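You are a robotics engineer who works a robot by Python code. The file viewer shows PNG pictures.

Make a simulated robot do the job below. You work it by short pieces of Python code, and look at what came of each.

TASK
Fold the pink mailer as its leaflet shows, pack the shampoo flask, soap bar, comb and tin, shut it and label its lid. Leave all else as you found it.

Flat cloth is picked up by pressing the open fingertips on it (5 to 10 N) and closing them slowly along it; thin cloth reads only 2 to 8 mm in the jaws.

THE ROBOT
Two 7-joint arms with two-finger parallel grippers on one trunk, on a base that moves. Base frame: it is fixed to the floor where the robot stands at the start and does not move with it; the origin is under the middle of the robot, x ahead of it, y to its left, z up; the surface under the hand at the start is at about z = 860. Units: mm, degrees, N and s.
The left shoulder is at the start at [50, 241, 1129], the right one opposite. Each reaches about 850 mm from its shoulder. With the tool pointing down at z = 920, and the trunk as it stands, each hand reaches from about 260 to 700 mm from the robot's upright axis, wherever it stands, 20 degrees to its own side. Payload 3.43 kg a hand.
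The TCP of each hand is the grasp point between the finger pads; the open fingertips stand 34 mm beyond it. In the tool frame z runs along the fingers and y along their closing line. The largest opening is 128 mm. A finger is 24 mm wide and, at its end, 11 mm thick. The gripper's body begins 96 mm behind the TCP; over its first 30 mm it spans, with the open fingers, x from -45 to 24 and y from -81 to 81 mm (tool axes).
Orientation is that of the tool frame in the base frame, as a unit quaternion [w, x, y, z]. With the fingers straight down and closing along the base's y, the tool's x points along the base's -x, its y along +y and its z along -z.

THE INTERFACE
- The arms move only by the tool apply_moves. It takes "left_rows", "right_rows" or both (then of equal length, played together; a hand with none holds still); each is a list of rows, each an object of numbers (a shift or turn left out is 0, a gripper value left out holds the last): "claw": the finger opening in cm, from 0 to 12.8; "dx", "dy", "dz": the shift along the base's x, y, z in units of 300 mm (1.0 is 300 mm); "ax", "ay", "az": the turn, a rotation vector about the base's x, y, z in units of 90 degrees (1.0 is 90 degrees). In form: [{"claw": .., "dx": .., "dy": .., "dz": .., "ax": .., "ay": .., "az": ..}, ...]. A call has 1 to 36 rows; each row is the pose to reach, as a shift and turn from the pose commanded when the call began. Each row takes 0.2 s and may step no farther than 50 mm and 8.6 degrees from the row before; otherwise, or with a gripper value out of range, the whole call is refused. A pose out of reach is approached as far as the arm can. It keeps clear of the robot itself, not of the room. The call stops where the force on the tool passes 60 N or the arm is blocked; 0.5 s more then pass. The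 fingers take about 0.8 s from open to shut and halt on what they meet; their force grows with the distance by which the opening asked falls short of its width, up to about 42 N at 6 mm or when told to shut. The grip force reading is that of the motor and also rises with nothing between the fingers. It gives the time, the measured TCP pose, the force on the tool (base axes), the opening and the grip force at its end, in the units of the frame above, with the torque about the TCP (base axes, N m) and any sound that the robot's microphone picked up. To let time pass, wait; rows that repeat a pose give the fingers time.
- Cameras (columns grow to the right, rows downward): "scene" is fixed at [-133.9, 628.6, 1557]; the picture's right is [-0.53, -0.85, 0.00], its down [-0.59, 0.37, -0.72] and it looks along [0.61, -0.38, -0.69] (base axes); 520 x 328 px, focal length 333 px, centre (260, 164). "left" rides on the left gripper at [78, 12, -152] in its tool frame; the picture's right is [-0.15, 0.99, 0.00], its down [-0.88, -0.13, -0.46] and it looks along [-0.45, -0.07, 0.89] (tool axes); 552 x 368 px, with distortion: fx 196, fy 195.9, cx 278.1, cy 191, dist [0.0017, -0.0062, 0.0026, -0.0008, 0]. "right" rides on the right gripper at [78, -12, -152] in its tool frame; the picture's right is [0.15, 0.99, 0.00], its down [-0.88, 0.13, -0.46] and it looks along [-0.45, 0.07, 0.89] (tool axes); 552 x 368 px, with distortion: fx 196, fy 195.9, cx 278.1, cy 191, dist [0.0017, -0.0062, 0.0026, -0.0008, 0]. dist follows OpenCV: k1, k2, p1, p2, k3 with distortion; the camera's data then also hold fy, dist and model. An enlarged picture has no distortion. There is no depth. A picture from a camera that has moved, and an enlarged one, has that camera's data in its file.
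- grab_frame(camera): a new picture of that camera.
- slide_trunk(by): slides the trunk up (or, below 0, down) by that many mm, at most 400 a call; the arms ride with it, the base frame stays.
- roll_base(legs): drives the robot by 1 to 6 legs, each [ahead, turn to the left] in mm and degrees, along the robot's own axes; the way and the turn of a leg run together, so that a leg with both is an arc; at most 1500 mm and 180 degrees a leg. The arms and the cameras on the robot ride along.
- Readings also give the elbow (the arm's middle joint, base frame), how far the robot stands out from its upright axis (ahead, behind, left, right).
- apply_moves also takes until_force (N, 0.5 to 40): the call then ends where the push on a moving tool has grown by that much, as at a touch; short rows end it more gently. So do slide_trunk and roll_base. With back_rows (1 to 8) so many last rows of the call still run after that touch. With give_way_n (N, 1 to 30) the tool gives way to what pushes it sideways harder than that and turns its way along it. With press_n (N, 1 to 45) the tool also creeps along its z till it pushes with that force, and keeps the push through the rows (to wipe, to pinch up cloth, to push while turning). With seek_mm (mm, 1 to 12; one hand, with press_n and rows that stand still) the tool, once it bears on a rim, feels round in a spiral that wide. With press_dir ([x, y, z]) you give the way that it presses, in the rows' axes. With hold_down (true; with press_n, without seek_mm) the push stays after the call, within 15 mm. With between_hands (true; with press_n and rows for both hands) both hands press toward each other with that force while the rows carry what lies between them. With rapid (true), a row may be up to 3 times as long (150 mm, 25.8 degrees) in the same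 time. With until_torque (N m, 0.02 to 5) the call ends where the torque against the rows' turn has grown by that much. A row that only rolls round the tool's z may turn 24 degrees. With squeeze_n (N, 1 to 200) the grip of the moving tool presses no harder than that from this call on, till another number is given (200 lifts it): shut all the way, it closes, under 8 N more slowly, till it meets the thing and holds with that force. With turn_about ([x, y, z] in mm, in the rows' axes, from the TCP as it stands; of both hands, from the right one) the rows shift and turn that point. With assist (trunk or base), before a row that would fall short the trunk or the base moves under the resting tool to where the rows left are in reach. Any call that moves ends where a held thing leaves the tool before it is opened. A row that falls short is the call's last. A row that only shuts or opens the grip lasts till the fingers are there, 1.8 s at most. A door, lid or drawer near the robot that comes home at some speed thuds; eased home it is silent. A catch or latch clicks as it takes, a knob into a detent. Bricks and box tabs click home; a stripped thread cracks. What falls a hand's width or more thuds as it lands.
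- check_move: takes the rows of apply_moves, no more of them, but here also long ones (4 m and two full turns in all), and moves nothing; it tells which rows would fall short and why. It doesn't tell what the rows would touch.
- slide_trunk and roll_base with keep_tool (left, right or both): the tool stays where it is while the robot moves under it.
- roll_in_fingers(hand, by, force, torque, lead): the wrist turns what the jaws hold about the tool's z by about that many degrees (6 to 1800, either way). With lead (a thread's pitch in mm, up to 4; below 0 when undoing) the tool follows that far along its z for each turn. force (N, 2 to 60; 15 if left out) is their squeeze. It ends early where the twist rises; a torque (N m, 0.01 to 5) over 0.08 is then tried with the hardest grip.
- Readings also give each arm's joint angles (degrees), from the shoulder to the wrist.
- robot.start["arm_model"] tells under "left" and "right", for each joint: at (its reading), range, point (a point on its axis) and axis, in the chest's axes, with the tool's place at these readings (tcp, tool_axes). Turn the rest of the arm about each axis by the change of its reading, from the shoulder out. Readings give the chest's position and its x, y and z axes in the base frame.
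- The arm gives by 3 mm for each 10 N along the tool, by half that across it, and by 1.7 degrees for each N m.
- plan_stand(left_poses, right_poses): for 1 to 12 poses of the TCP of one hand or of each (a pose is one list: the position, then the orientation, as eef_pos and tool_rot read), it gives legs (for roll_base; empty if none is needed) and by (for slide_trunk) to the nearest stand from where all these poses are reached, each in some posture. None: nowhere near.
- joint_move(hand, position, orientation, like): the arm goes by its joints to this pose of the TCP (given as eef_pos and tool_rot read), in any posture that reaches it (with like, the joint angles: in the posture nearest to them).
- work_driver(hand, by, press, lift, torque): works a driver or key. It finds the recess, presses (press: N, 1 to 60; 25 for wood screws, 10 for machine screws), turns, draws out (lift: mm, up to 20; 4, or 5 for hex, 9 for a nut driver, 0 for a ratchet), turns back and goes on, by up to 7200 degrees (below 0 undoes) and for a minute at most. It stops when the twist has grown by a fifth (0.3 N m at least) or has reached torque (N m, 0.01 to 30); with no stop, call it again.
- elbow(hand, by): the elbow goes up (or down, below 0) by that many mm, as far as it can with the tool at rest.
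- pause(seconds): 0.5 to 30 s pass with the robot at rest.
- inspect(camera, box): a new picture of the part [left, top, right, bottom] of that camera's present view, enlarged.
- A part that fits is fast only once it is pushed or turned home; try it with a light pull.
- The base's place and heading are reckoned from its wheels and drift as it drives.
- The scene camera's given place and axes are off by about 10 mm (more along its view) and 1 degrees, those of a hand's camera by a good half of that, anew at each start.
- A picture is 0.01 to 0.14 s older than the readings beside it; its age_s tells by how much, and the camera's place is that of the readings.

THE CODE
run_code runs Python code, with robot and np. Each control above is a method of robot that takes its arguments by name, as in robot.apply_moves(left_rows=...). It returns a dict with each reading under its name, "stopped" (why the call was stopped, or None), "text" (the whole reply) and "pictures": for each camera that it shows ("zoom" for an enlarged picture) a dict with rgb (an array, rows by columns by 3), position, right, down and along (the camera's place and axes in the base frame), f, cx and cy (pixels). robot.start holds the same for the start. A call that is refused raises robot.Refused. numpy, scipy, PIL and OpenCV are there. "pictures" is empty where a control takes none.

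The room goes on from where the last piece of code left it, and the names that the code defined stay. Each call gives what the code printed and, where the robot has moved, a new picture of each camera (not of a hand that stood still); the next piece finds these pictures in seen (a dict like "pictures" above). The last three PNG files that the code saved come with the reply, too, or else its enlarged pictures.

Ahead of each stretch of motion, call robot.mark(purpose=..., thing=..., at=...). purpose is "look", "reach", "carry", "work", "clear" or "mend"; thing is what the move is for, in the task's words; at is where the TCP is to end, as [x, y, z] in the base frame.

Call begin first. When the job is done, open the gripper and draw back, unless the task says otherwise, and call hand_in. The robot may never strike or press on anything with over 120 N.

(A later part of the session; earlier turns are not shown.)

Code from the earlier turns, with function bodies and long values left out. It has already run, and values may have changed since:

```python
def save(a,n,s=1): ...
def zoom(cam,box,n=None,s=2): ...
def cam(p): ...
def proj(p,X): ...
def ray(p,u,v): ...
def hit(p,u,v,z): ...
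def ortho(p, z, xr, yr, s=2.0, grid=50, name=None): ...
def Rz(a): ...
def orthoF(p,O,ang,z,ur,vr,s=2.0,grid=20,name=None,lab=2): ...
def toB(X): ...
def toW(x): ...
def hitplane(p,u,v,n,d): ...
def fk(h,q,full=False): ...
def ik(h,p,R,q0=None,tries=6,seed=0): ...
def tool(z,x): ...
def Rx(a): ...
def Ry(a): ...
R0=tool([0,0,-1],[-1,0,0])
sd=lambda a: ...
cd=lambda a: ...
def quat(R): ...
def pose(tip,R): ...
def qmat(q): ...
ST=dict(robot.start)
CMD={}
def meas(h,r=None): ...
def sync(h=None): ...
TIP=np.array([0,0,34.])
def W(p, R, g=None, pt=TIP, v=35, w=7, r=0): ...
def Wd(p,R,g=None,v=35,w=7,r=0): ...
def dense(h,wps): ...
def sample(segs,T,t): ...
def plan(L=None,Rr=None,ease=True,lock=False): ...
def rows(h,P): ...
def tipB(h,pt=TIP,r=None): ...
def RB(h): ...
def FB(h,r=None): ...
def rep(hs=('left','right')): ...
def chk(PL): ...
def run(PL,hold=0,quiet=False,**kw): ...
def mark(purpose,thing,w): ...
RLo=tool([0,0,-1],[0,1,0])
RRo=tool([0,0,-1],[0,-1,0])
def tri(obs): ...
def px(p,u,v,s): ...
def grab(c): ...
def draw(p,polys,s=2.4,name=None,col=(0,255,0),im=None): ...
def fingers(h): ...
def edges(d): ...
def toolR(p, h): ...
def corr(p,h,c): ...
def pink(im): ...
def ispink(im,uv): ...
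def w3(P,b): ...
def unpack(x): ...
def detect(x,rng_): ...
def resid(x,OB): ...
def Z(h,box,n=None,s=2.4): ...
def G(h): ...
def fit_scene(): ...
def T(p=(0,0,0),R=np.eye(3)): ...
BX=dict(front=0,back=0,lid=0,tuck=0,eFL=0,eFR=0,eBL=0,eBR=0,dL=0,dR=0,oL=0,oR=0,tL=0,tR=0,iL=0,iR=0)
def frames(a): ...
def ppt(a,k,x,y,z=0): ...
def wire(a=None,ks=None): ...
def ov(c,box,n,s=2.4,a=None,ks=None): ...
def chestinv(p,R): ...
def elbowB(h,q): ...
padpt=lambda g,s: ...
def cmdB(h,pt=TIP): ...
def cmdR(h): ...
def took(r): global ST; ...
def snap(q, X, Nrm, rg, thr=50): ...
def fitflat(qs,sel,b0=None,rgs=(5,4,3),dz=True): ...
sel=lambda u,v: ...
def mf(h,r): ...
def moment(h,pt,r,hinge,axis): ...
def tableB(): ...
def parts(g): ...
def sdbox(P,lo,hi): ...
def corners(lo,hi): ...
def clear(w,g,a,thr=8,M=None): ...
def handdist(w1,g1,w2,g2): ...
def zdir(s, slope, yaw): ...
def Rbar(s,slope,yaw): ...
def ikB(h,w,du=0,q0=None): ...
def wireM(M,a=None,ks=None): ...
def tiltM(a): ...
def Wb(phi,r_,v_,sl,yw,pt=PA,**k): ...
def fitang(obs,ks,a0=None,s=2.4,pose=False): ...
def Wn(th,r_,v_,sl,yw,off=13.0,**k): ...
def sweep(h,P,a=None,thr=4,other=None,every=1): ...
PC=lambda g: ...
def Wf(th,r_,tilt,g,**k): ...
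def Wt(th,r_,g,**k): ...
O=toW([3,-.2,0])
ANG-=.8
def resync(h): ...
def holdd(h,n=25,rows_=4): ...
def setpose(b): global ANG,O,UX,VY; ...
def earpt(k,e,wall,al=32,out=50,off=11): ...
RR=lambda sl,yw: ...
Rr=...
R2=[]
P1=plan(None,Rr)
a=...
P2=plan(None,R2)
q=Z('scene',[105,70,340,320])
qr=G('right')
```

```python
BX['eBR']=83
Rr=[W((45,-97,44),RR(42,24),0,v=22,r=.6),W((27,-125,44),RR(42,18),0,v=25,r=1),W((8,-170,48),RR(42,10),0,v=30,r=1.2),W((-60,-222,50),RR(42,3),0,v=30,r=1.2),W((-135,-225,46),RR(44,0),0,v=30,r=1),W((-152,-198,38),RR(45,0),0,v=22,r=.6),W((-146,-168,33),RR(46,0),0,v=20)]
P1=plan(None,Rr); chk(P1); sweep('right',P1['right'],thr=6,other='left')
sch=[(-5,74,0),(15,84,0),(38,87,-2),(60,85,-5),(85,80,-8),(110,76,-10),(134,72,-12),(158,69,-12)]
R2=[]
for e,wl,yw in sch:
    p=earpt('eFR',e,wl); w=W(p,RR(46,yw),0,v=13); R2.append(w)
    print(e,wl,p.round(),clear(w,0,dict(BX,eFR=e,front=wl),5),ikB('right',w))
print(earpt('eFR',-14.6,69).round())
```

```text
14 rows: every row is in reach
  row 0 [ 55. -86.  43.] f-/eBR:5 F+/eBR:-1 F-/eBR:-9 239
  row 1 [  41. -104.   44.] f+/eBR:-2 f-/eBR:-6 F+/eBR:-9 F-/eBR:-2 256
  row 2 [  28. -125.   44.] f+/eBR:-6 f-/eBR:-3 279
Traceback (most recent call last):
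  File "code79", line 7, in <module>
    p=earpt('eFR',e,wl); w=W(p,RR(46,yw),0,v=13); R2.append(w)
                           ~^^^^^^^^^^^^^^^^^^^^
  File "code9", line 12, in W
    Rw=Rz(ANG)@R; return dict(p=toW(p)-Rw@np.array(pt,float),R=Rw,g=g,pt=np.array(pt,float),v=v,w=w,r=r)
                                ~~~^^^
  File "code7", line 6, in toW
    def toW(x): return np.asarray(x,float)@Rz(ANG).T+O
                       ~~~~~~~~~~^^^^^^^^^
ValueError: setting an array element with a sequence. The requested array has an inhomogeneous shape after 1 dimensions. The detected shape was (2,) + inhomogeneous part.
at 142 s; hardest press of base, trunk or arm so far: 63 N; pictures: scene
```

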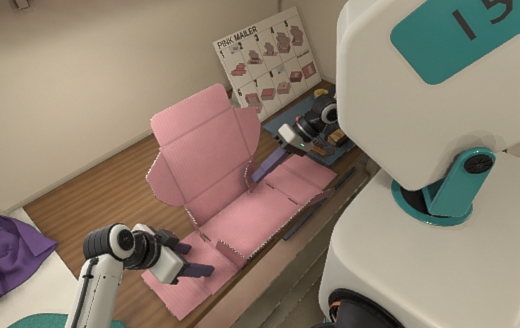

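```python
print(earpt('eFR',30,85))
R2=[]
for e,wl,yw in sch:
    p,aa=earpt('eFR',e,wl); w=W(p,RR(46,yw),0,v=13); R2.append(w)
    print(e,wl,p.round(),clear(w,0,dict(BX,eFR=e,front=wl),5),ikB('right',w))
print(earpt('eFR',-14.6,69)[0].round())
```

```text
(array([ -66.37414539, -168.10127019,   34.02685395]), {'front': 85, 'back': 67.5, 'lid': -1.5, 'tuck': 0, 'eFL': np.float64(81.99123916239304), 'eFR': 30, 'eBL': 77, 'eBR': 83, 'dL': 20, 'dR': -2, 'oL': 0, 'oR': 0, 'tL': 0, 'tR': 0, 'iL': 0, 'iR': 0})
-5 74 [-103. -168.   27.] f+/eFR:-6 f-/eFR:-5 F+/eFR:-3 F-/eFR:-2 (0.0, [29, 85, -38, 131, 117, -58, 33], [-328.0, -553.0, 244.0])
15 84 [ -80. -170.   33.] f+/eFR:-3 f-/eFR:-1 F+/eFR:-0 F-/eFR:2 (0.0, [41, 82, -47, 127, 117, -61, 34], [-312.0, -549.0, 234.0])
38 87 [ -59. -165.   34.] f+/eFR:-2 f-/eFR:2 (0.0, [46, 76, -49, 121, 116, -66, 35], [-286.0, -541.0, 216.0])
60 85 [ -44. -154.   36.] f+/eFR:-1 f-/eFR:4 (0.0, [55, 71, -57, 117, 116, -68, 36], [-259.0, -532.0, 212.0])
85 80 [ -36. -135.   41.] f+/eFR:2 (0.0, [57, 65, -57, 114, 115, -71, 39], [-234.0, -518.0, 199.0])
110 76 [ -38. -113.   44.] f+/eFR:2 (0.0, [59, 62, -59, 114, 113, -72, 43], [-216.0, -507.0, 195.0])
134 72 [-47. -92.  45.] f+/eFR:1 f-/eFR:4 (0.0, [60, 59, -60, 115, 112, -71, 46], [-204.0, -499.0, 191.0])
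158 69 [-63. -77.  41.] f+/eFR:1 f-/eFR:2 (0.0, [59, 58, -60, 119, 110, -69, 50], [-203.0, -497.0, 187.0])
[-112. -165.   22.]
at 142 s; hardest press of base, trunk or arm so far: 63 N; pictures: none, as the robot has not moved
```

```python
mark('reach','right front ear of the pink mailer',Rr[-1])
r=run(plan(None,Rr))
q1=Z('scene',[105,70,340,320]); qr1=G('right')
mark('work','right front ear of the pink mailer',R2[-1])
r=run(plan(None,R2))
rep(('left',))
aa=dict(BX,eFR=158)
draw(qr1,wire(BX,['floor','front','back','eFR','eBR','eFL','eBL']),name='c.png')
q=Z('scene',[105,70,340,320]); draw(q,wire(aa)+fingers('right'),name='a.png')
qr=G('right'); draw(qr,wire(aa,['floor','front','back','eFR','eBR','eFL','eBL']),name='b.png')
```

```text
t 145.2
 right: tip [-142.9 -166.8   31.6] z [-0.    0.7  -0.72] F [-0.3  0.1 -0.2] T [0.01 0.02 0.02] gap 0.0 gf 32.5 err [ 3.1  1.1 -1.6] q [53, 95, -65, 139, 120, -51, 30]
t 148.9
 right: tip [-61.9 -75.4  39.1] z [-0.14  0.68 -0.72] F [ 1.4 -0.8  0.4] T [-0.03 -0.03 -0.02] gap 0.0 gf 32.1 err [ 1.6  1.7 -2. ] q [64, 59, -66, 119, 111, -66, 50]
 left: tip [  2.1 171.3   8.8] z [ 0.   -0.54 -0.84] F [-2.   1.5 21.9] T [-0.18  0.28  0.11] gap 71.4 gf 4.9 err [-0.6  1.9  4.8] q [70, 63, -71, 110, 106, -72, -50]
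at 149 s; hardest press of base, trunk or arm so far: 63 N; pictures: scene, right, c.png, a.png, b.png
```

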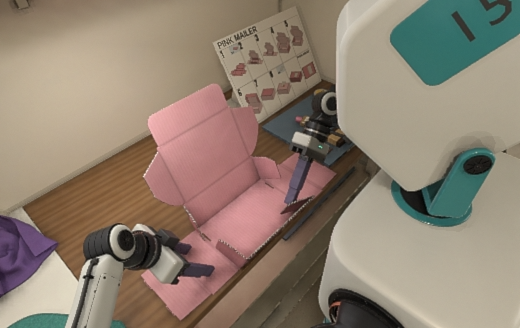

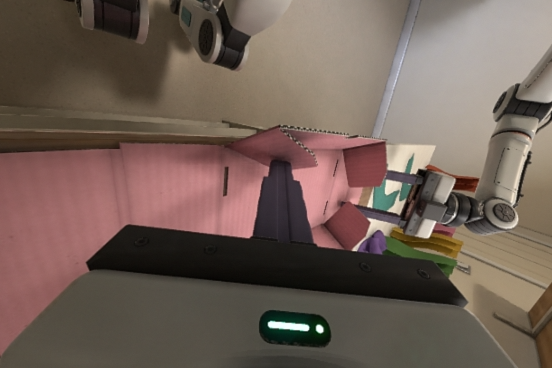

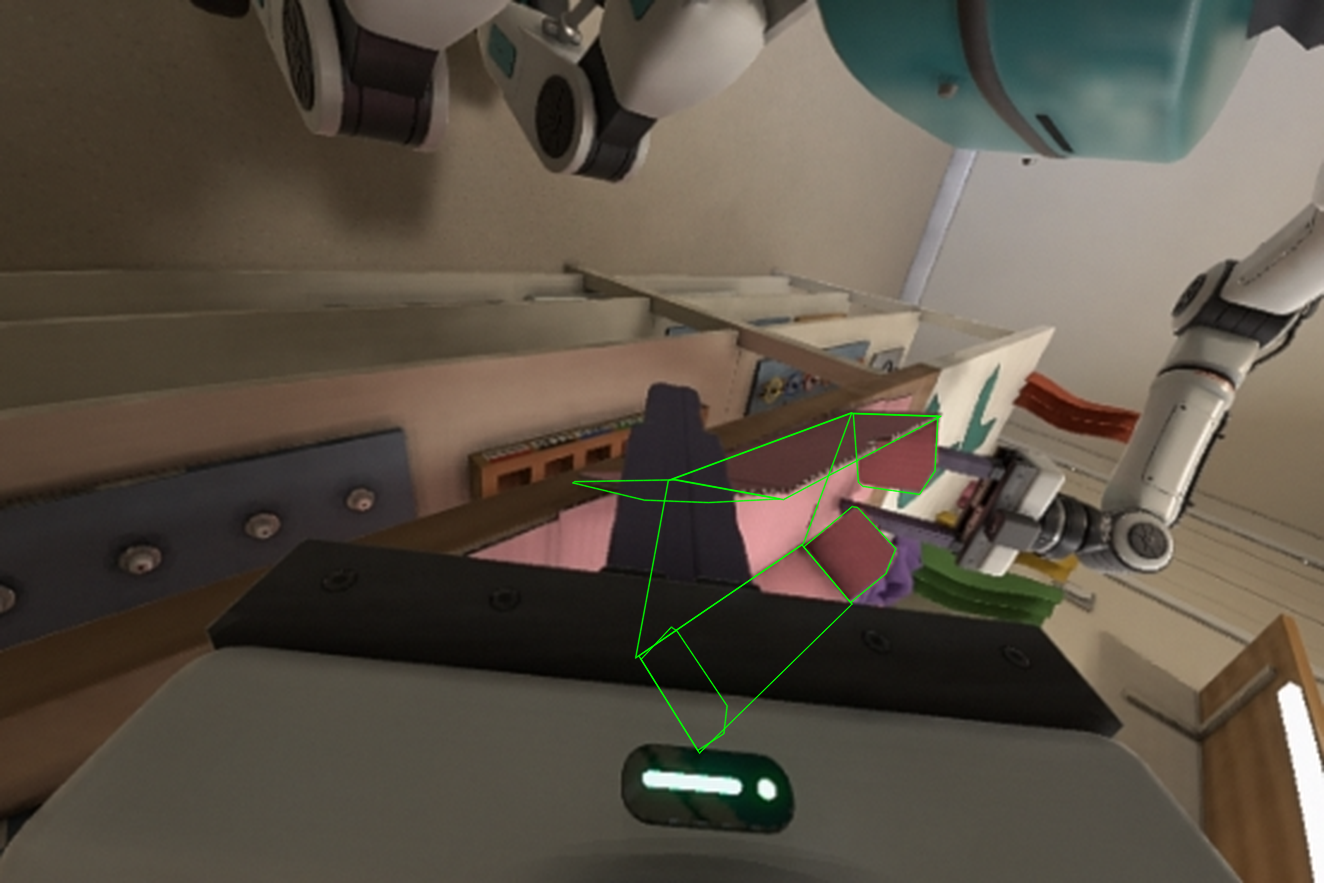

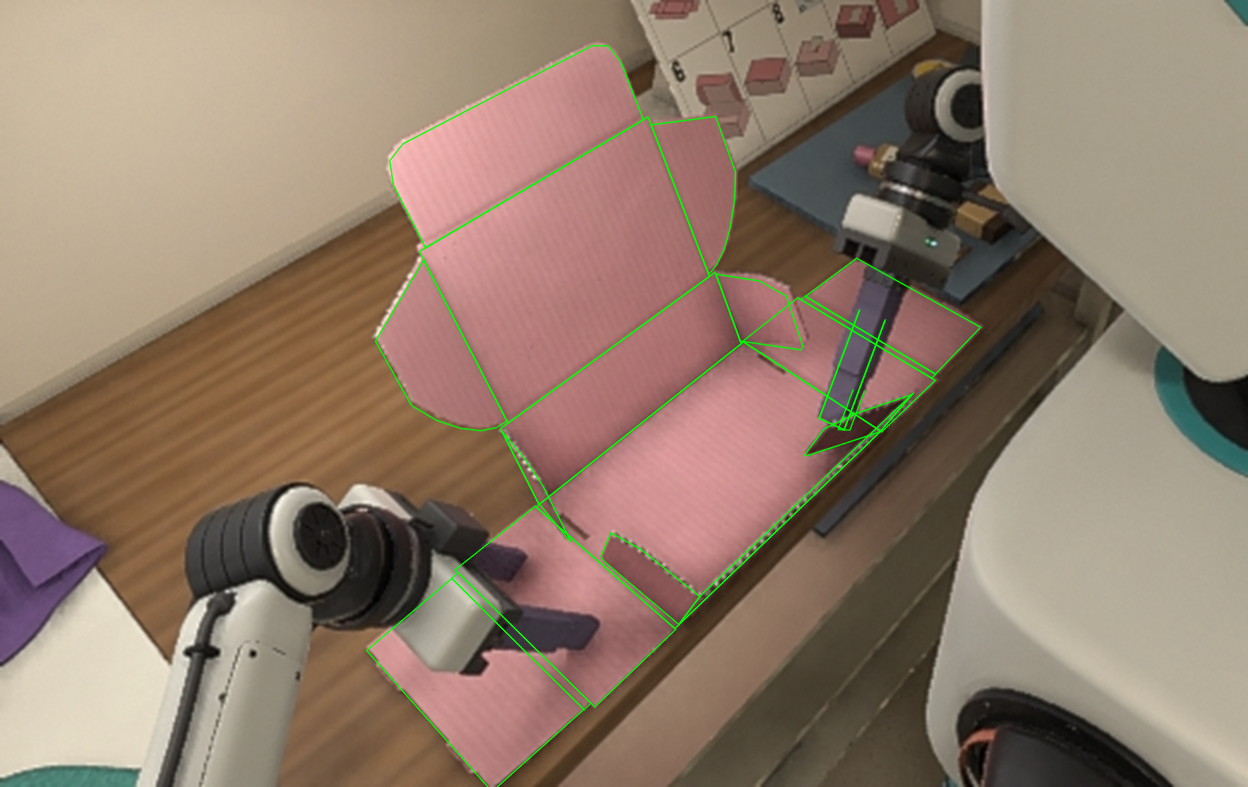

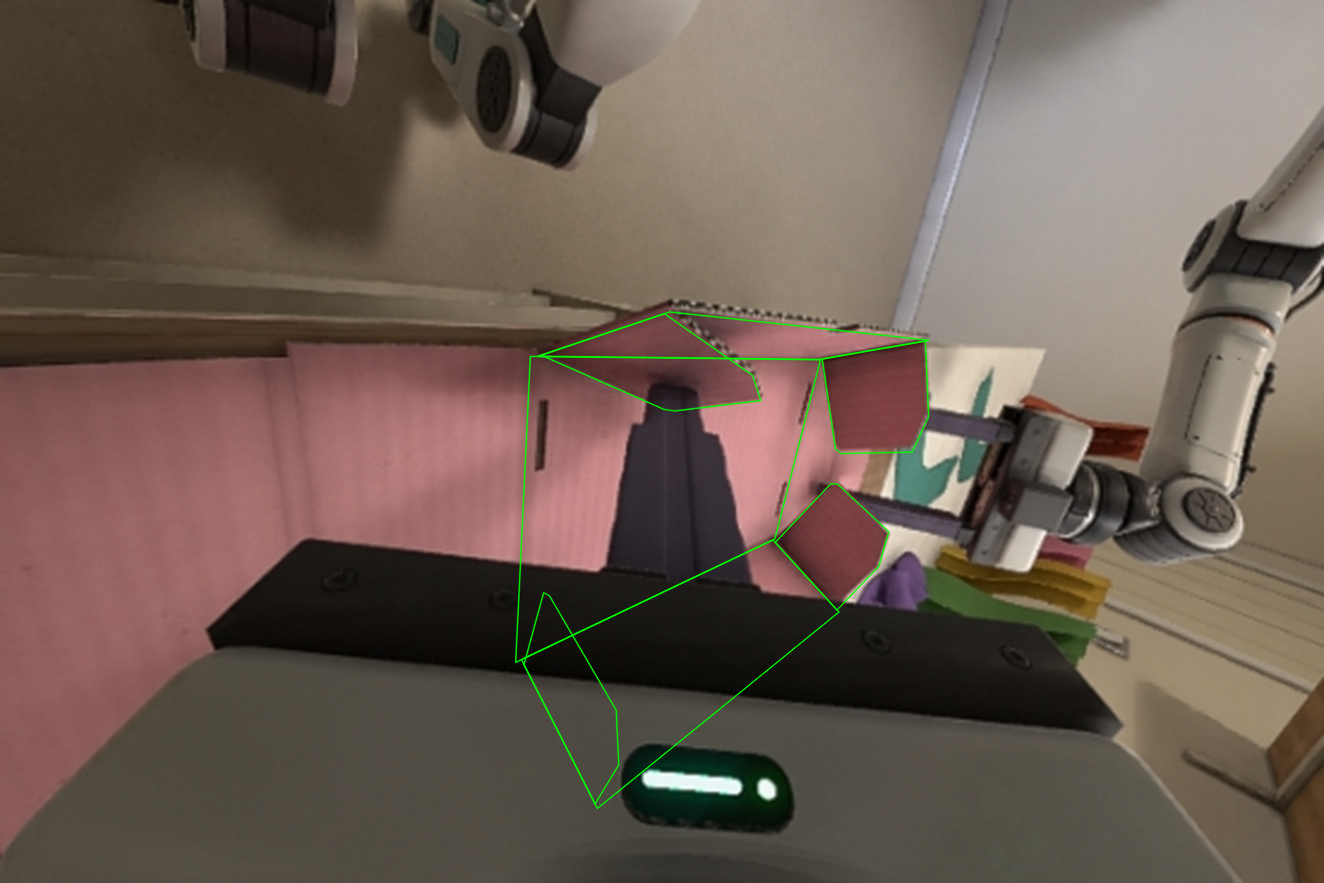

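```python
print(tableB()); print(RRo.round(2)); print(RLo.round(2)); print(R0.round(2))
BX.update(eBR=77,eFR=81,front=68)
Rh=Rx(8)@RRo
print(Rh.round(2))
Rr=[W((-47,-93,46),RR(48,-10),0,v=22,r=.6),W((-28,-118,58),RR(54,-4),0,v=25,r=1),W((-8,-122,92),Rz(45)@Rx(0)@RR(70,-45),10,v=30,w=8,r=1),W((-3,-85,85),Rh,44,v=25,w=8,r=1),W((-3,-68,45),Rh,44,v=25,r=.6),W((-3,-66,10),Rh,44,v=15)]
P1=plan(None,Rr); chk(P1); sweep('right',P1['right'],thr=6,other='left')
for w in Rr: print(ikB('right',w),(Rz(ANG).T@w['R'])[:,2].round(2),(Rz(ANG).T@w['R'])[:,0].round(2))
print({k:v for k,v in ST.items() if k not in('text','pictures')})
```

```text
[[ -86.  -265.9    0. ]
 [ -88.1   14.1    0. ]
 [ -90.2  294.1    0. ]]
[[ 0. -1.  0.]
 [-1. -0.  0.]
 [ 0. -0. -1.]]
[[ 0.  1.  0.]
 [ 1. -0.  0.]
 [ 0.  0. -1.]]
[[-1.  0.  0.]
 [ 0.  1.  0.]
 [ 0.  0. -1.]]
[[ 0.   -1.    0.  ]
 [-0.99  0.    0.14]
 [-0.14  0.   -0.99]]
21 rows: every row is in reach
  row 0 [-56. -85.  43.] F+/eFR:2 F-/eFR:-9 239
  row 1 [ -40. -102.   50.] f+/eFR:4 f-/eFR:-3 F+/eFR:-1 F-/eFR:-6 257
  row 2 [ -28. -116.   58.] f+/eFR:-3 f-/eFR:-6 F+/eFR:5 F-/eFR:5 273
  row 3 [ -25. -119.   64.] f+/eFR:-1 f-/eFR:-6 274
  row 4 [ -22. -119.   68.] f+/eFR:2 f-/eFR:-4 273
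  row 5 [ -19. -120.   73.] f+/eFR:6 f-/eFR:-1 273
  row 6 [ -16. -120.   78.] f-/eFR:5 273
  row 20 [ -3. -66.  10.] f+/table:8 f-/table:8 215
(0.0, [62, 59, -61, 117, 110, -71, 50], [-203.0, -501.0, 195.0]) [-0.12  0.66 -0.74] [-0.99 -0.08  0.09]
(0.0, [72, 61, -67, 118, 108, -72, 53], [-203.0, -507.0, 224.0]) [-0.04  0.59 -0.81] [-1.   -0.02  0.03]
(0.0, [108, 27, -102, 86, 123, -98, 12], [-92.0, -366.0, 352.0]) [-0.34  0.   -0.94] [-0.64 -0.73  0.23]
(0.0, [106, 35, -94, 108, 106, -84, -17], [-108.0, -404.0, 340.0]) [-0.    0.14 -0.99] [-0.   -0.99 -0.14]
(0.0, [100, 33, -94, 108, 101, -81, -14], [-96.0, -392.0, 316.0]) [-0.    0.14 -0.99] [-0.   -0.99 -0.14]
(0.0, [95, 32, -94, 108, 96, -79, -14], [-92.0, -390.0, 291.0]) [-0.    0.14 -0.99] [-0.   -0.99 -0.14]
{'stopped': None, 't': 148.9, 'left_eef_pos': [281.4, 566.6, 897.5], 'left_tool_rot': [0.224, 0.578, 0.766, -0.168], 'left_force': [-2.3, 0.9, 21.9], 'left_ft_torque': [-0.25, 0.22, 0.11], 'left_finger_gap': 71.4, 'left_gripper_force': 4.9, 'left_joint angles': [69.6, 63.3, -71.0, 109.5, 105.8, -71.6, -49.5], 'left_elbow': [-27.6, 812.7, 1081.1], 'right_eef_pos': [302.9, 273.3, 923.5], 'right_tool_rot': [-0.118, -0.152, 0.914, 0.356], 'right_force': [1.6, -0.4, 0.4], 'right_ft_torque': [-0.02, -0.04, -0.02], 'right_finger_gap': 0.0, 'right_gripper_force': 32.1, 'right_joint angles': [63.6, 59.0, -65.8, 118.9, 111.2, -66.5, 49.5], 'right_elbow': [276.7, -147.1, 1057.7], 'trunk travel left (down, up)': [-301.0, 100.0], 'robot x, y, heading': [-70.0, 263.3, 16.8], 'stands out': [490.0, 280.0, 577.0, 566.0], 'chest position': [-71.9, 263.4, 1128.1], 'chest axes': [[0.9575, 0.2885, 0.0017], [-0.2885, 0.9575, 0.0005], [-0.0014, -0.001, 1.0]], 'arm_model': {'left': {'at': [-28.98, 122.32, 34.73, 84.96, 117.68, -93.66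, 13.33], 'range': [[-66.0, 170.0], [-23.0, 147.0], [-147.0, 147.0], [2.0, 144.0], [-164.0, 164.0], [-115.0, 115.0], [-172.0, 172.0]], 'point': [[50.0, 176.8, 0.0], [50.0, 241.2, 0.0], [74.1, 319.7, 43.5], [149.3, 497.0, 145.4], [246.1, 492.4, 160.9], [444.2, 445.7, 173.9], [444.2, 445.7, 118.9]], 'axis': [[0.0, -1.0, 0.0], [0.8748, 0.0, -0.4844], [-0.259, -0.8451, -0.4677], [0.1619, 0.4394, -0.8836], [-0.9713, 0.2291, -0.0641], [-0.2295, -0.9733, -0.0003], [-0.0003, -0.0002, 1.0]], 'slides': [False, False, False, False, False, False, False], 'tcp': [444.3, 445.8, -62.1], 'tool_axes': [[-1.0, -0.001, -0.0003], [-0.001, 1.0, 0.0002], [0.0003, 0.0002, -1.0]]}, 'right': {'at': [89.55, 9.97, -64.7, 87.26, 88.22, -115.17, 76.78], 'range': [[-66.0, 170.0], [-23.0, 147.0], [-147.0, 147.0], [2.0, 144.0], [-164.0, 164.0], [-115.0, 115.0], [-172.0, 172.0]], 'point': [[50.0, -176.7, 0.0], [50.0, -241.1, 0.0], [141.6, -257.3, -0.7], [358.5, -277.0, 6.1], [397.9, -196.7, 46.4], [440.1, -17.0, 133.1], [440.1, -17.0, 78.1]], 'axis': [[0.0, -1.0, 0.0], [-0.0078, 0.0, -1.0], [0.9849, -0.1732, -0.0077], [-0.0669, -0.4209, 0.9047], [0.2069, 0.8811, 0.4252], [0.9735, -0.2286, 0.0], [0.0, -0.0001, -1.0]], 'slides': [False, False, False, False, False, False, False], 'tcp': [440.1, -17.0, -102.9], 'tool_axes': [[-1.0, -0.0001, 0.0], [-0.0001, 1.0, -0.0001], [0.0, -0.0001, -1.0]]}}, "left joints allow a turn about the tool's z of": [120.0, -220.0], "right joints allow a turn about the tool's z of": [130.0, -220.0], 'the right forearm leant on something, up to 63 N': '', 'hardest press of base, trunk or arm so far': '63 N', 'stops so far': 1, 'stopped in row 9 (right hand)': 'the arm was blocked (forearm on something outside); the commanded pose is now the measured one', 'left_mean force': [-0.71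, 2.02, 18.51], 'right_mean force': [-0.52, -0.57, 21.46], 'right_still pressing with': 22, 'stopped in row 10 (left hand)': "the force on the tool changed by as much as was asked; the commanded pose now lies on the row's line, as far along as the tool got", 'stopped in row 6 (left hand)': "the force on the tool changed by as much as was asked; the commanded pose now lies on the row's line, as far along as the tool got", 'stopped in row 5 (left hand)': "the force on the tool changed by as much as was asked; the commanded pose now lies on the row's line, as far along as the tool got", 'left_still pressing with': 22}
at 149 s; hardest press of base, trunk or arm so far: 63 N; pictures: scene
```

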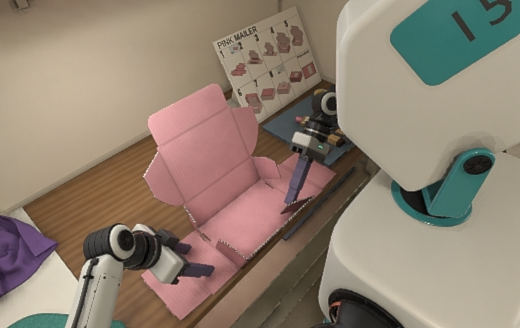

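```python
Ra=[W((-47,-93,46),RR(48,-10),0,v=22,r=.6),W((-28,-118,58),RR(54,-4),0,v=25,r=.8),W((-4,-124,84),RR(66,0),0,v=25,w=8)]
Rb=[W((0,-100,96),RR(78,0),8,v=25,w=8,r=1),W((0,-76,75),R0,40,v=25,w=8,r=1),W((0,-73,40),R0,56,v=22,r=.6),W((0,-73,9),R0,56,v=14)]
RL=lambda t: Rx(-t)@R0   # left hand, body tilted outward by t
print(RL(45).round(2))
Lb=[W((2,176,42),Rbar(1,58,0),70,v=15,r=.6),W((-45,250,70),Rz(-0)@tool(zdir(1,52,0),(-.7,.55,-.43)),30,v=30,w=8,r=1.5),W((-105,322,40),RL(45),0,v=30,w=8)]
P=plan(Lb,Ra+Rb); chk(P); sweep('left',P['left'],thr=6); 
for w in Lb+[W((-109,280,-26),RL(45),0),W((-109,200,110),RL(40),0),W((-109,130,140),RL(15),0),W((-60,80,80),RL(0),0),W((-50,119,40),RL(0),0)]: print(ikB('left',w),(Rz(ANG).T@w['R'])[:,2].round(2),(Rz(ANG).T@w['R'])[:,0].round(2))
sweep('right',P['right'],thr=6)
for w in Rb+[W((-43,-73,3),R0,56),W((-109,-280,-26),Rx(45)@R0,0),W((-109,-200,110),Rx(40)@R0,0)]: print(ikB('right',w))
```

```text
[[-1.    0.    0.  ]
 [ 0.    0.71 -0.71]
 [ 0.   -0.71 -0.71]]
15 rows: every row is in reach
  row 0 [  2. 171.  11.] f+/oL:4 f-/oL:4 f+/table:5 f-/table:5 999
(0.0, [74, 64, -70, 109, 109, -76, -48], [-229.0, 508.0, 233.0]) [ 0.   -0.53 -0.85] [-0.    0.85 -0.53]
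(0.0, [58, 80, -52, 112, 121, -79, -17], [-316.0, 540.0, 243.0]) [-0.   -0.62 -0.79] [-0.71  0.56 -0.43]
(0.0, [65, 98, -75, 109, 136, -76, 0], [-399.0, 545.0, 283.0]) [-0.   -0.71 -0.71] [-1. -0.  0.]
(0.0, [47, 94, -69, 113, 133, -61, -2], [-378.0, 546.0, 276.0]) [-0.   -0.71 -0.71] [-1. -0.  0.]
(0.0, [42, 87, -31, 128, 126, -75, 38], [-349.0, 545.0, 260.0]) [-0.   -0.64 -0.77] [-1. -0.  0.]
(0.0, [111, 55, -84, 129, 118, -85, 76], [-198.0, 481.0, 341.0]) [ 0.   -0.26 -0.97] [-1. -0.  0.]
(0.0, [112, 29, -98, 115, 109, -85, 83], [-116.0, 375.0, 371.0]) [ 0.  0. -1.] [-1. -0.  0.]
(0.0, [106, 36, -100, 118, 101, -84, 79], [-126.0, 409.0, 337.0]) [ 0.  0. -1.] [-1. -0.  0.]
  row 0 [-57. -83.  43.] F+/eFR:2 F-/eFR:-8 999
  row 1 [-45. -96.  48.] f-/eFR:0 F+/eFR:-0 F-/eFR:-8 999
  row 2 [ -34. -110.   55.] f+/eFR:-1 f-/eFR:-6 F+/eFR:-2 F-/eFR:0 999
  row 3 [ -22. -119.   65.] f+/eFR:-1 f-/eFR:-5 999
  row 4 [ -10. -122.   77.] f-/eFR:5 999
  row 14 [ -0. -73.   9.] f+/table:9 f-/table:9 999
(0.0, [105, 41, -91, 109, 108, -83, 69], [-123.0, -429.0, 331.0])
(0.0, [109, 26, -99, 103, 107, -86, 76], [-92.0, -362.0, 359.0])
(0.0, [104, 26, -99, 104, 102, -84, 77], [-85.0, -360.0, 336.0])
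(0.0, [100, 26, -100, 104, 97, -83, 78], [-81.0, -360.0, 314.0])
(0.0, [100, 28, -100, 114, 96, -81, 86], [-84.0, -368.0, 316.0])
(0.0, [48, 97, -72, 116, 134, -58, -2], [-371.0, -557.0, 285.0])
(0.0, [51, 91, -41, 131, 128, -71, 39], [-344.0, -556.0, 274.0])
at 149 s; hardest press of base, trunk or arm so far: 63 N; pictures: scene
```

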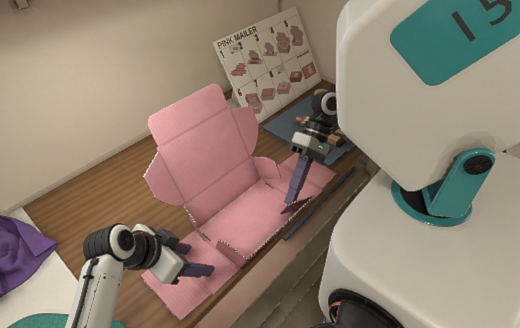

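```python
mark('clear','right front ear of the pink mailer',Ra[-1])
r=run(plan(None,Ra),quiet=True)
mark('reach','floor of the pink mailer (right hand) and its left side panel (left hand)',Rb[-1])
r=run(plan(Lb,Rb))
q=Z('scene',[105,70,340,320]); draw(q,wire()+fingers('right')+fingers('left'),name='a.png')
qr=G('right'); draw(qr,wire(),name='b.png')
ql=G('left'); draw(ql,wire()+[toW(np.r_[tableB(),[[-91.5,450,0]]])],name='c.png')
```

```text
t 154.5
 left: tip [-106.2  325.    34. ] z [-0.   -0.71 -0.71] F [ 0.4 -0.2 -0.1] T [ 0.01  0.01 -0.01] gap 0.0 gf 32.4 err [-1.1  3.  -6. ] q [61, 98, -73, 109, 137, -75, -2]
 right: tip [ -0.1 -70.8   7. ] z [-0.01  0.   -1.  ] F [ 0.   0.1 -0.7] T [ 0.01 -0.02 -0.02] gap 56.0 gf 0.1 err [ 0.2  2.1 -2. ] q [85, 26, -83, 104, 88, -96, 79]
at 155 s; hardest press of base, trunk or arm so far: 63 N; pictures: scene, right, left, a.png, b.png, c.png
```

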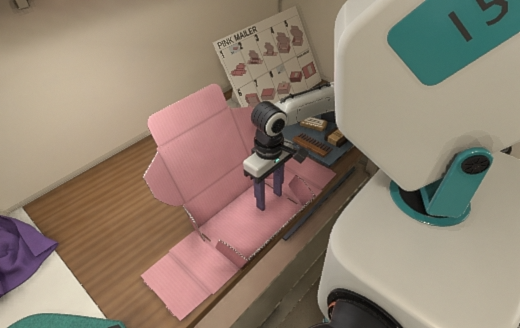

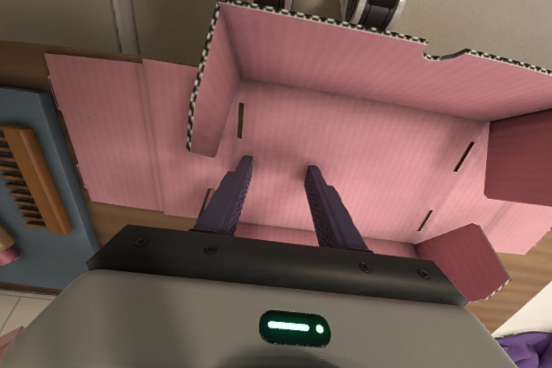

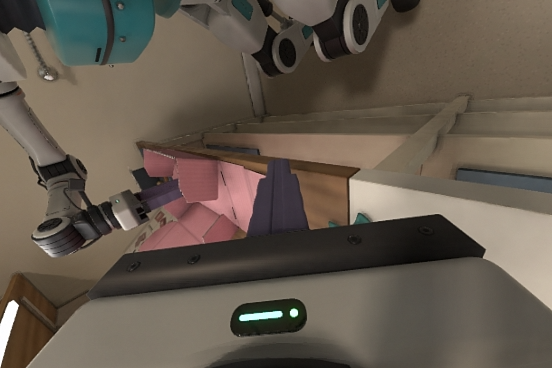

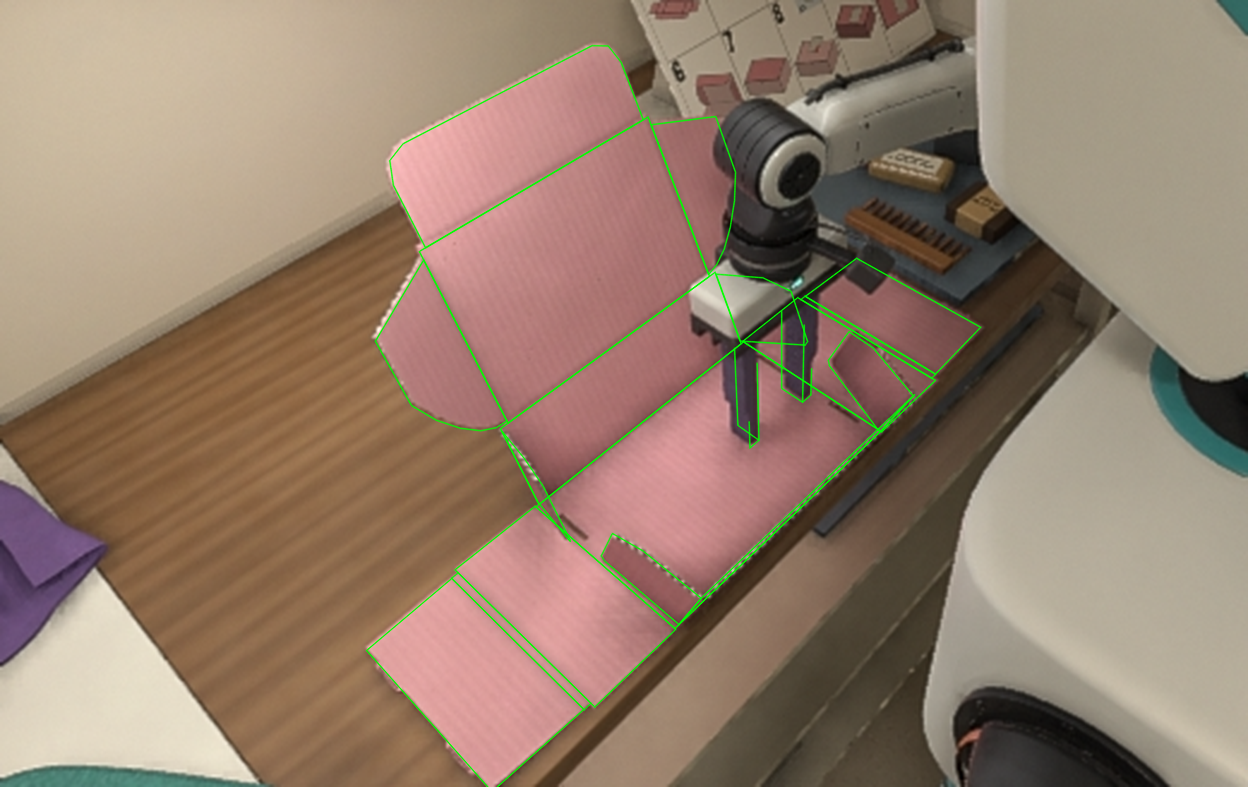

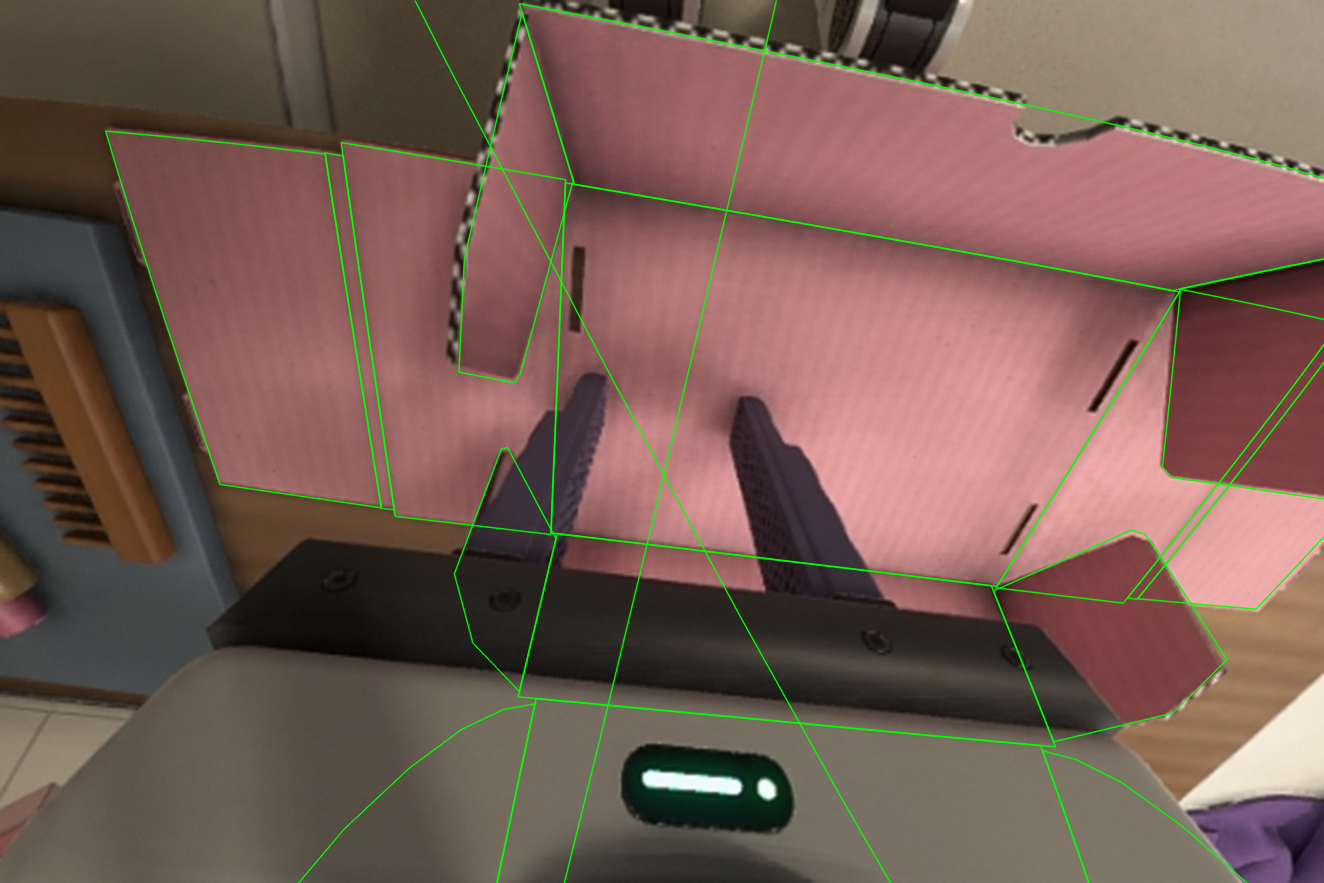

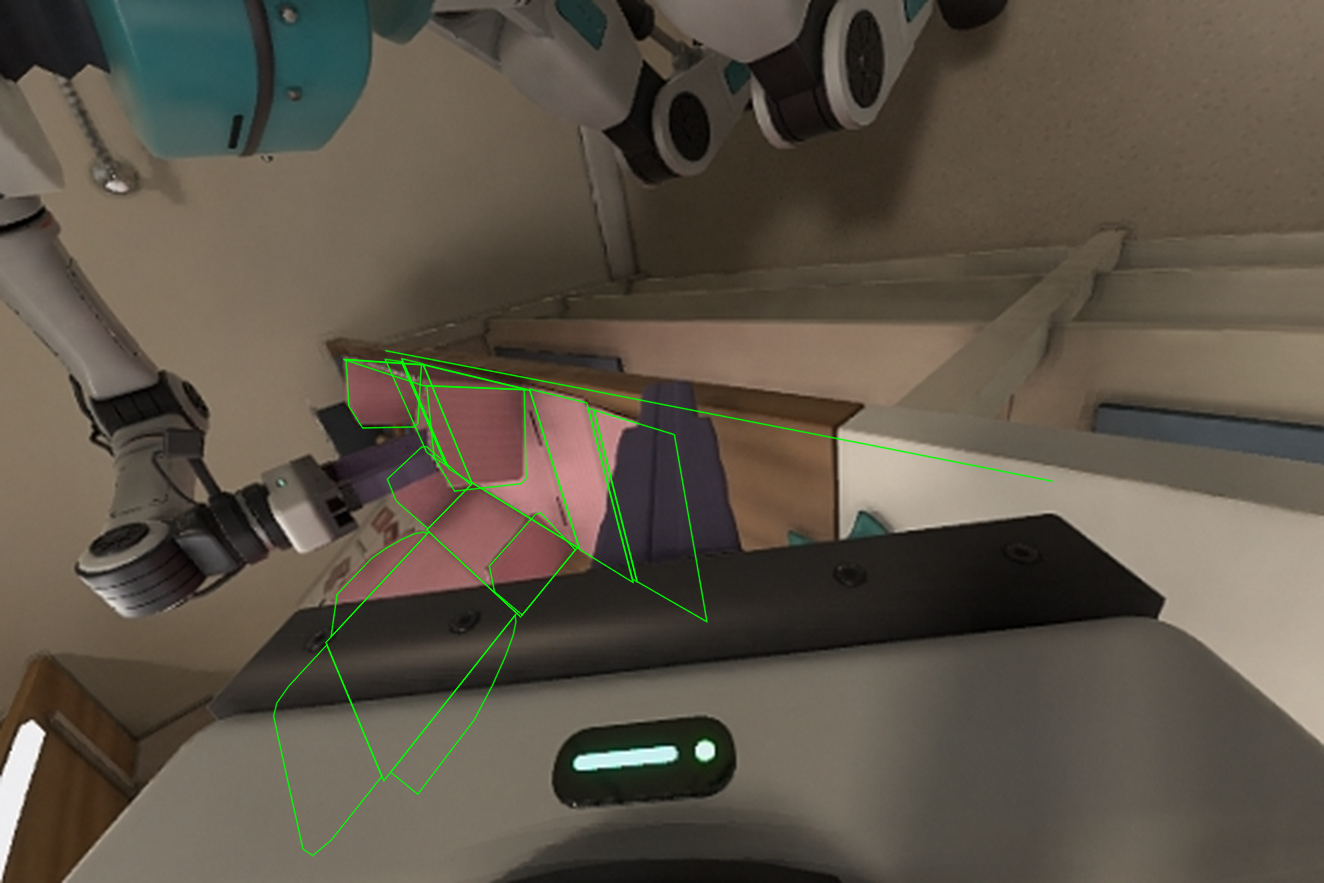

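```python
sync('left'); sync('right')
p0,R_=CMD['right'][:2] if not isinstance(CMD['right'],dict) else (CMD['right']['p'],CMD['right']['R'])
Rv=Rz(ANG)@R0
t0=cmdB('right')
ws=[W(t0+np.array([-du,0,0]),R0,56) for du in [0,0,0,1,3,6,10,15,20,25,30,35,39,42,44,45,45]]
PL={'right':[(w['p'],w['R'],56) for w in ws]}
mark('work','blank of the pink mailer: draw it to the table edge',W(t0+np.array([-45,0,-4]),R0))
r=run(PL,press_n=20,hold_down=True)
q=Z('scene',[105,70,340,320]); qr=G('right'); ql=G('left')
tb=tipB('right'); print(tb-t0)
O_prev=O.copy(); setpose(np.r_[toW([tb[0]-t0[0],tb[1]-t0[1],0])[:2],ANG])
b=fitflat([q,qr],lambda u,v: abs(v)>125 and abs(u)<82)
setpose(b[:3]); print(tableB())
draw(q,wire()+fingers('right')+fingers('left'),name='a.png'); draw(qr,wire(),name='b.png'); draw(ql,wire()+[toW(tableB())],name='c.png')
```

```text
t 158.1
 right: tip [-39.3 -70.4   3. ] z [ 0.02  0.   -1.  ] F [ 9.  -0.7 19.2] T [-0.15 -0.12  0.03] gap 56.1 gf 0.0 err [ 1.3 -0.1  5.7] q [84, 28, -83, 114, 86, -96, 87]
[-39.11508777   0.3830976   -3.99285547]
fit [32, 40] 0.61 [303.6  377.31  14.06 862.32] shift [11.1  1.   2.3] -1.68
[[ -50.1 -268.9    0. ]
 [ -60.4   10.9    0. ]
 [ -70.7  290.7    0. ]]
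at 158 s; hardest press of base, trunk or arm so far: 63 N; pictures: scene, right, a.png, b.png, c.png
```

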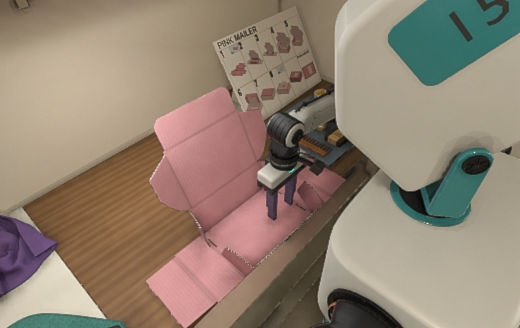

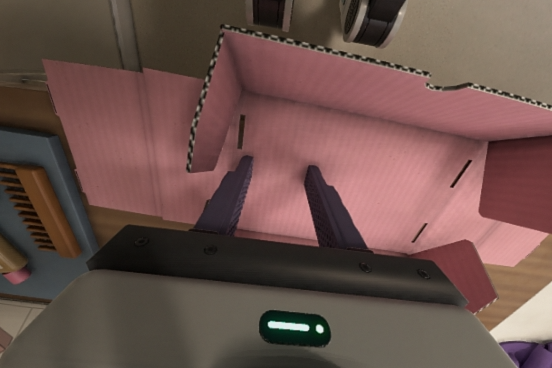

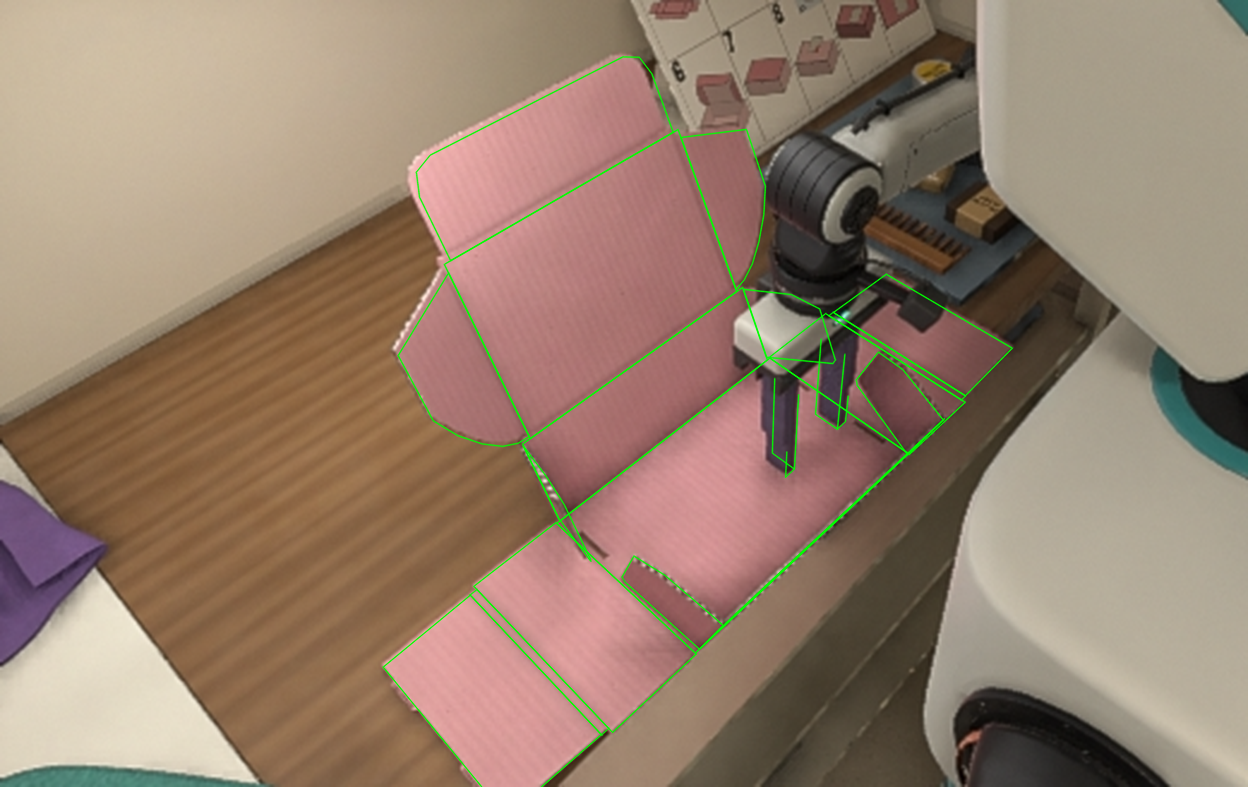

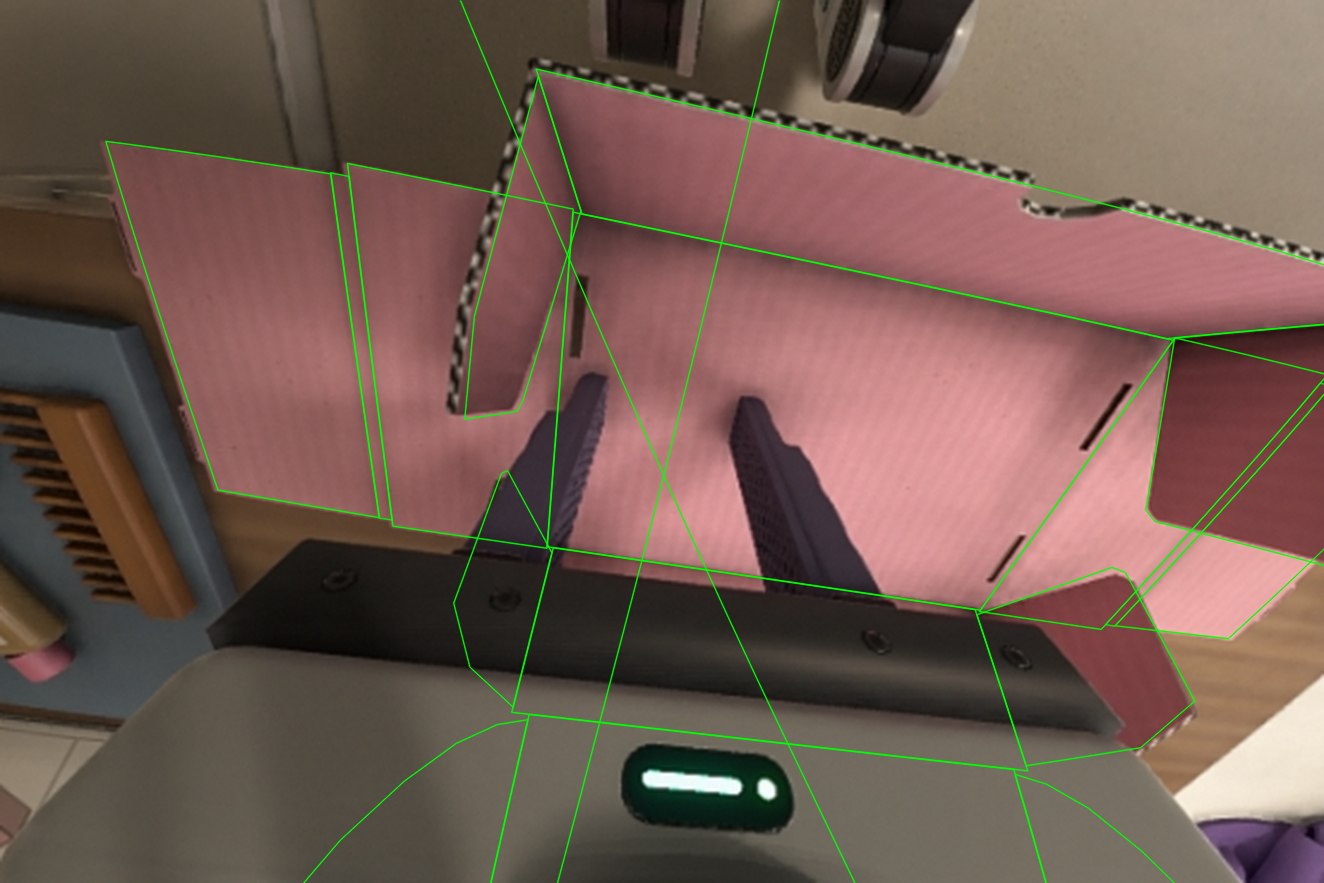

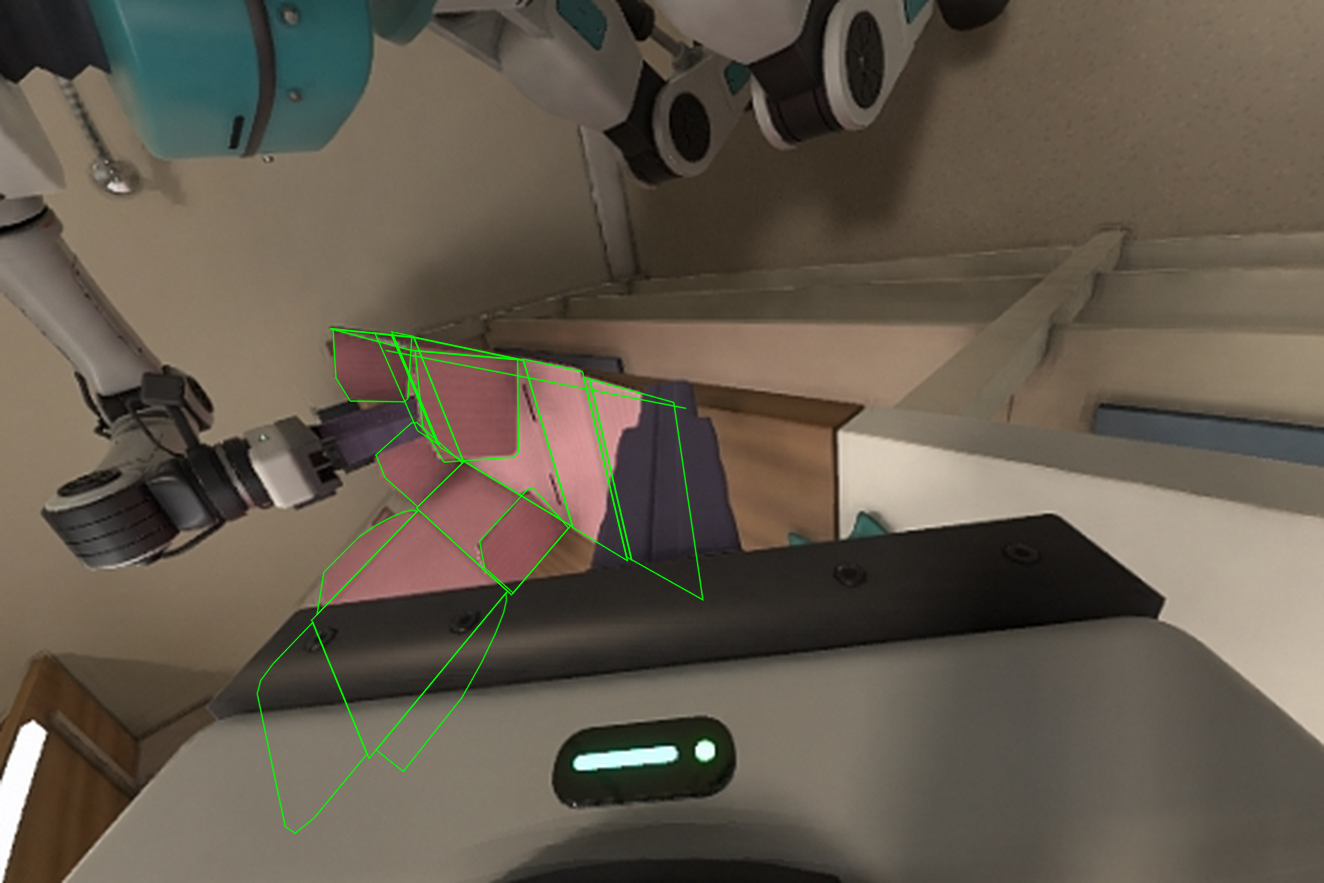

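```python
t0=cmdB('right'); Rc=cmdR('right'); tb0=tipB('right')
fr=[0,.06,.16,.3,.45,.6,.75,.88,.96,1,1]
ws=[W(t0+np.array([-18*f,0,0]),Rz(4.5*f)@Rc,56) for f in fr]
PL={'right':[(w['p'],w['R'],56) for w in ws]}
mark('work','blank of the pink mailer: draw it to the table edge',ws[-1])
r=run(PL,press_n=20,hold_down=True)
q=Z('scene',[105,70,340,320]); qr=G('right'); ql=G('left')
tb=tipB('right'); print(tb-tb0)
setpose(np.r_[toW([-15,0,0])[:2],ANG+2.2])
b=fitflat([q,qr],lambda u,v: abs(v)>125 and abs(u)<82,rgs=(9,7,5,3))
setpose(b[:3]); print(tableB()); rep()
draw(q,wire()+fingers('right')+fingers('left'),name='a.png'); draw(qr,wire(),name='b.png'); draw(ql,wire()+[toW(tableB())],name='c.png')
```

```text
t 160.7
 right: tip [-26.4 -72.2   3. ] z [ 0.02  0.   -1.  ] F [ 8.2 -1.4 21.7] T [-0.03 -0.03 -0.28] gap 56.1 gf 0.1 err [ 1.2 -0.2  6.5] q [84, 28, -83, 118, 86, -96, 86]
[-1.72636185e+01 -4.20775398e-03 -2.72546386e-03]
fit [18, 41] 0.85 [286.83 374.32  15.58 860.91] shift [-1.9  1.3  0.9] -0.69
[[ -40.2 -269.2    0. ]
 [ -43.1   10.8    0. ]
 [ -46.   290.8    0. ]]
 left: tip [-62.5 321.3  34.5] z [-0.   -0.71 -0.71] F [ 0.9 -0.  -0.5] T [ 0.02 -0.04  0.  ] gap 0.0 gf 32.3 err [-0.3 -0.4  0.5] q [61, 98, -73, 109, 137, -75, -2]
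 right: tip [-11.3 -73.1   3. ] z [ 0.02  0.   -1.  ] F [ 8.2 -1.7 21.7] T [-0.03 -0.03 -0.28] gap 56.1 gf 0.1 err [ 1.2 -0.3  6.5] q [84, 28, -83, 118, 86, -96, 86]
at 161 s; hardest press of base, trunk or arm so far: 63 N; pictures: scene, right, a.png, b.png, c.png
```

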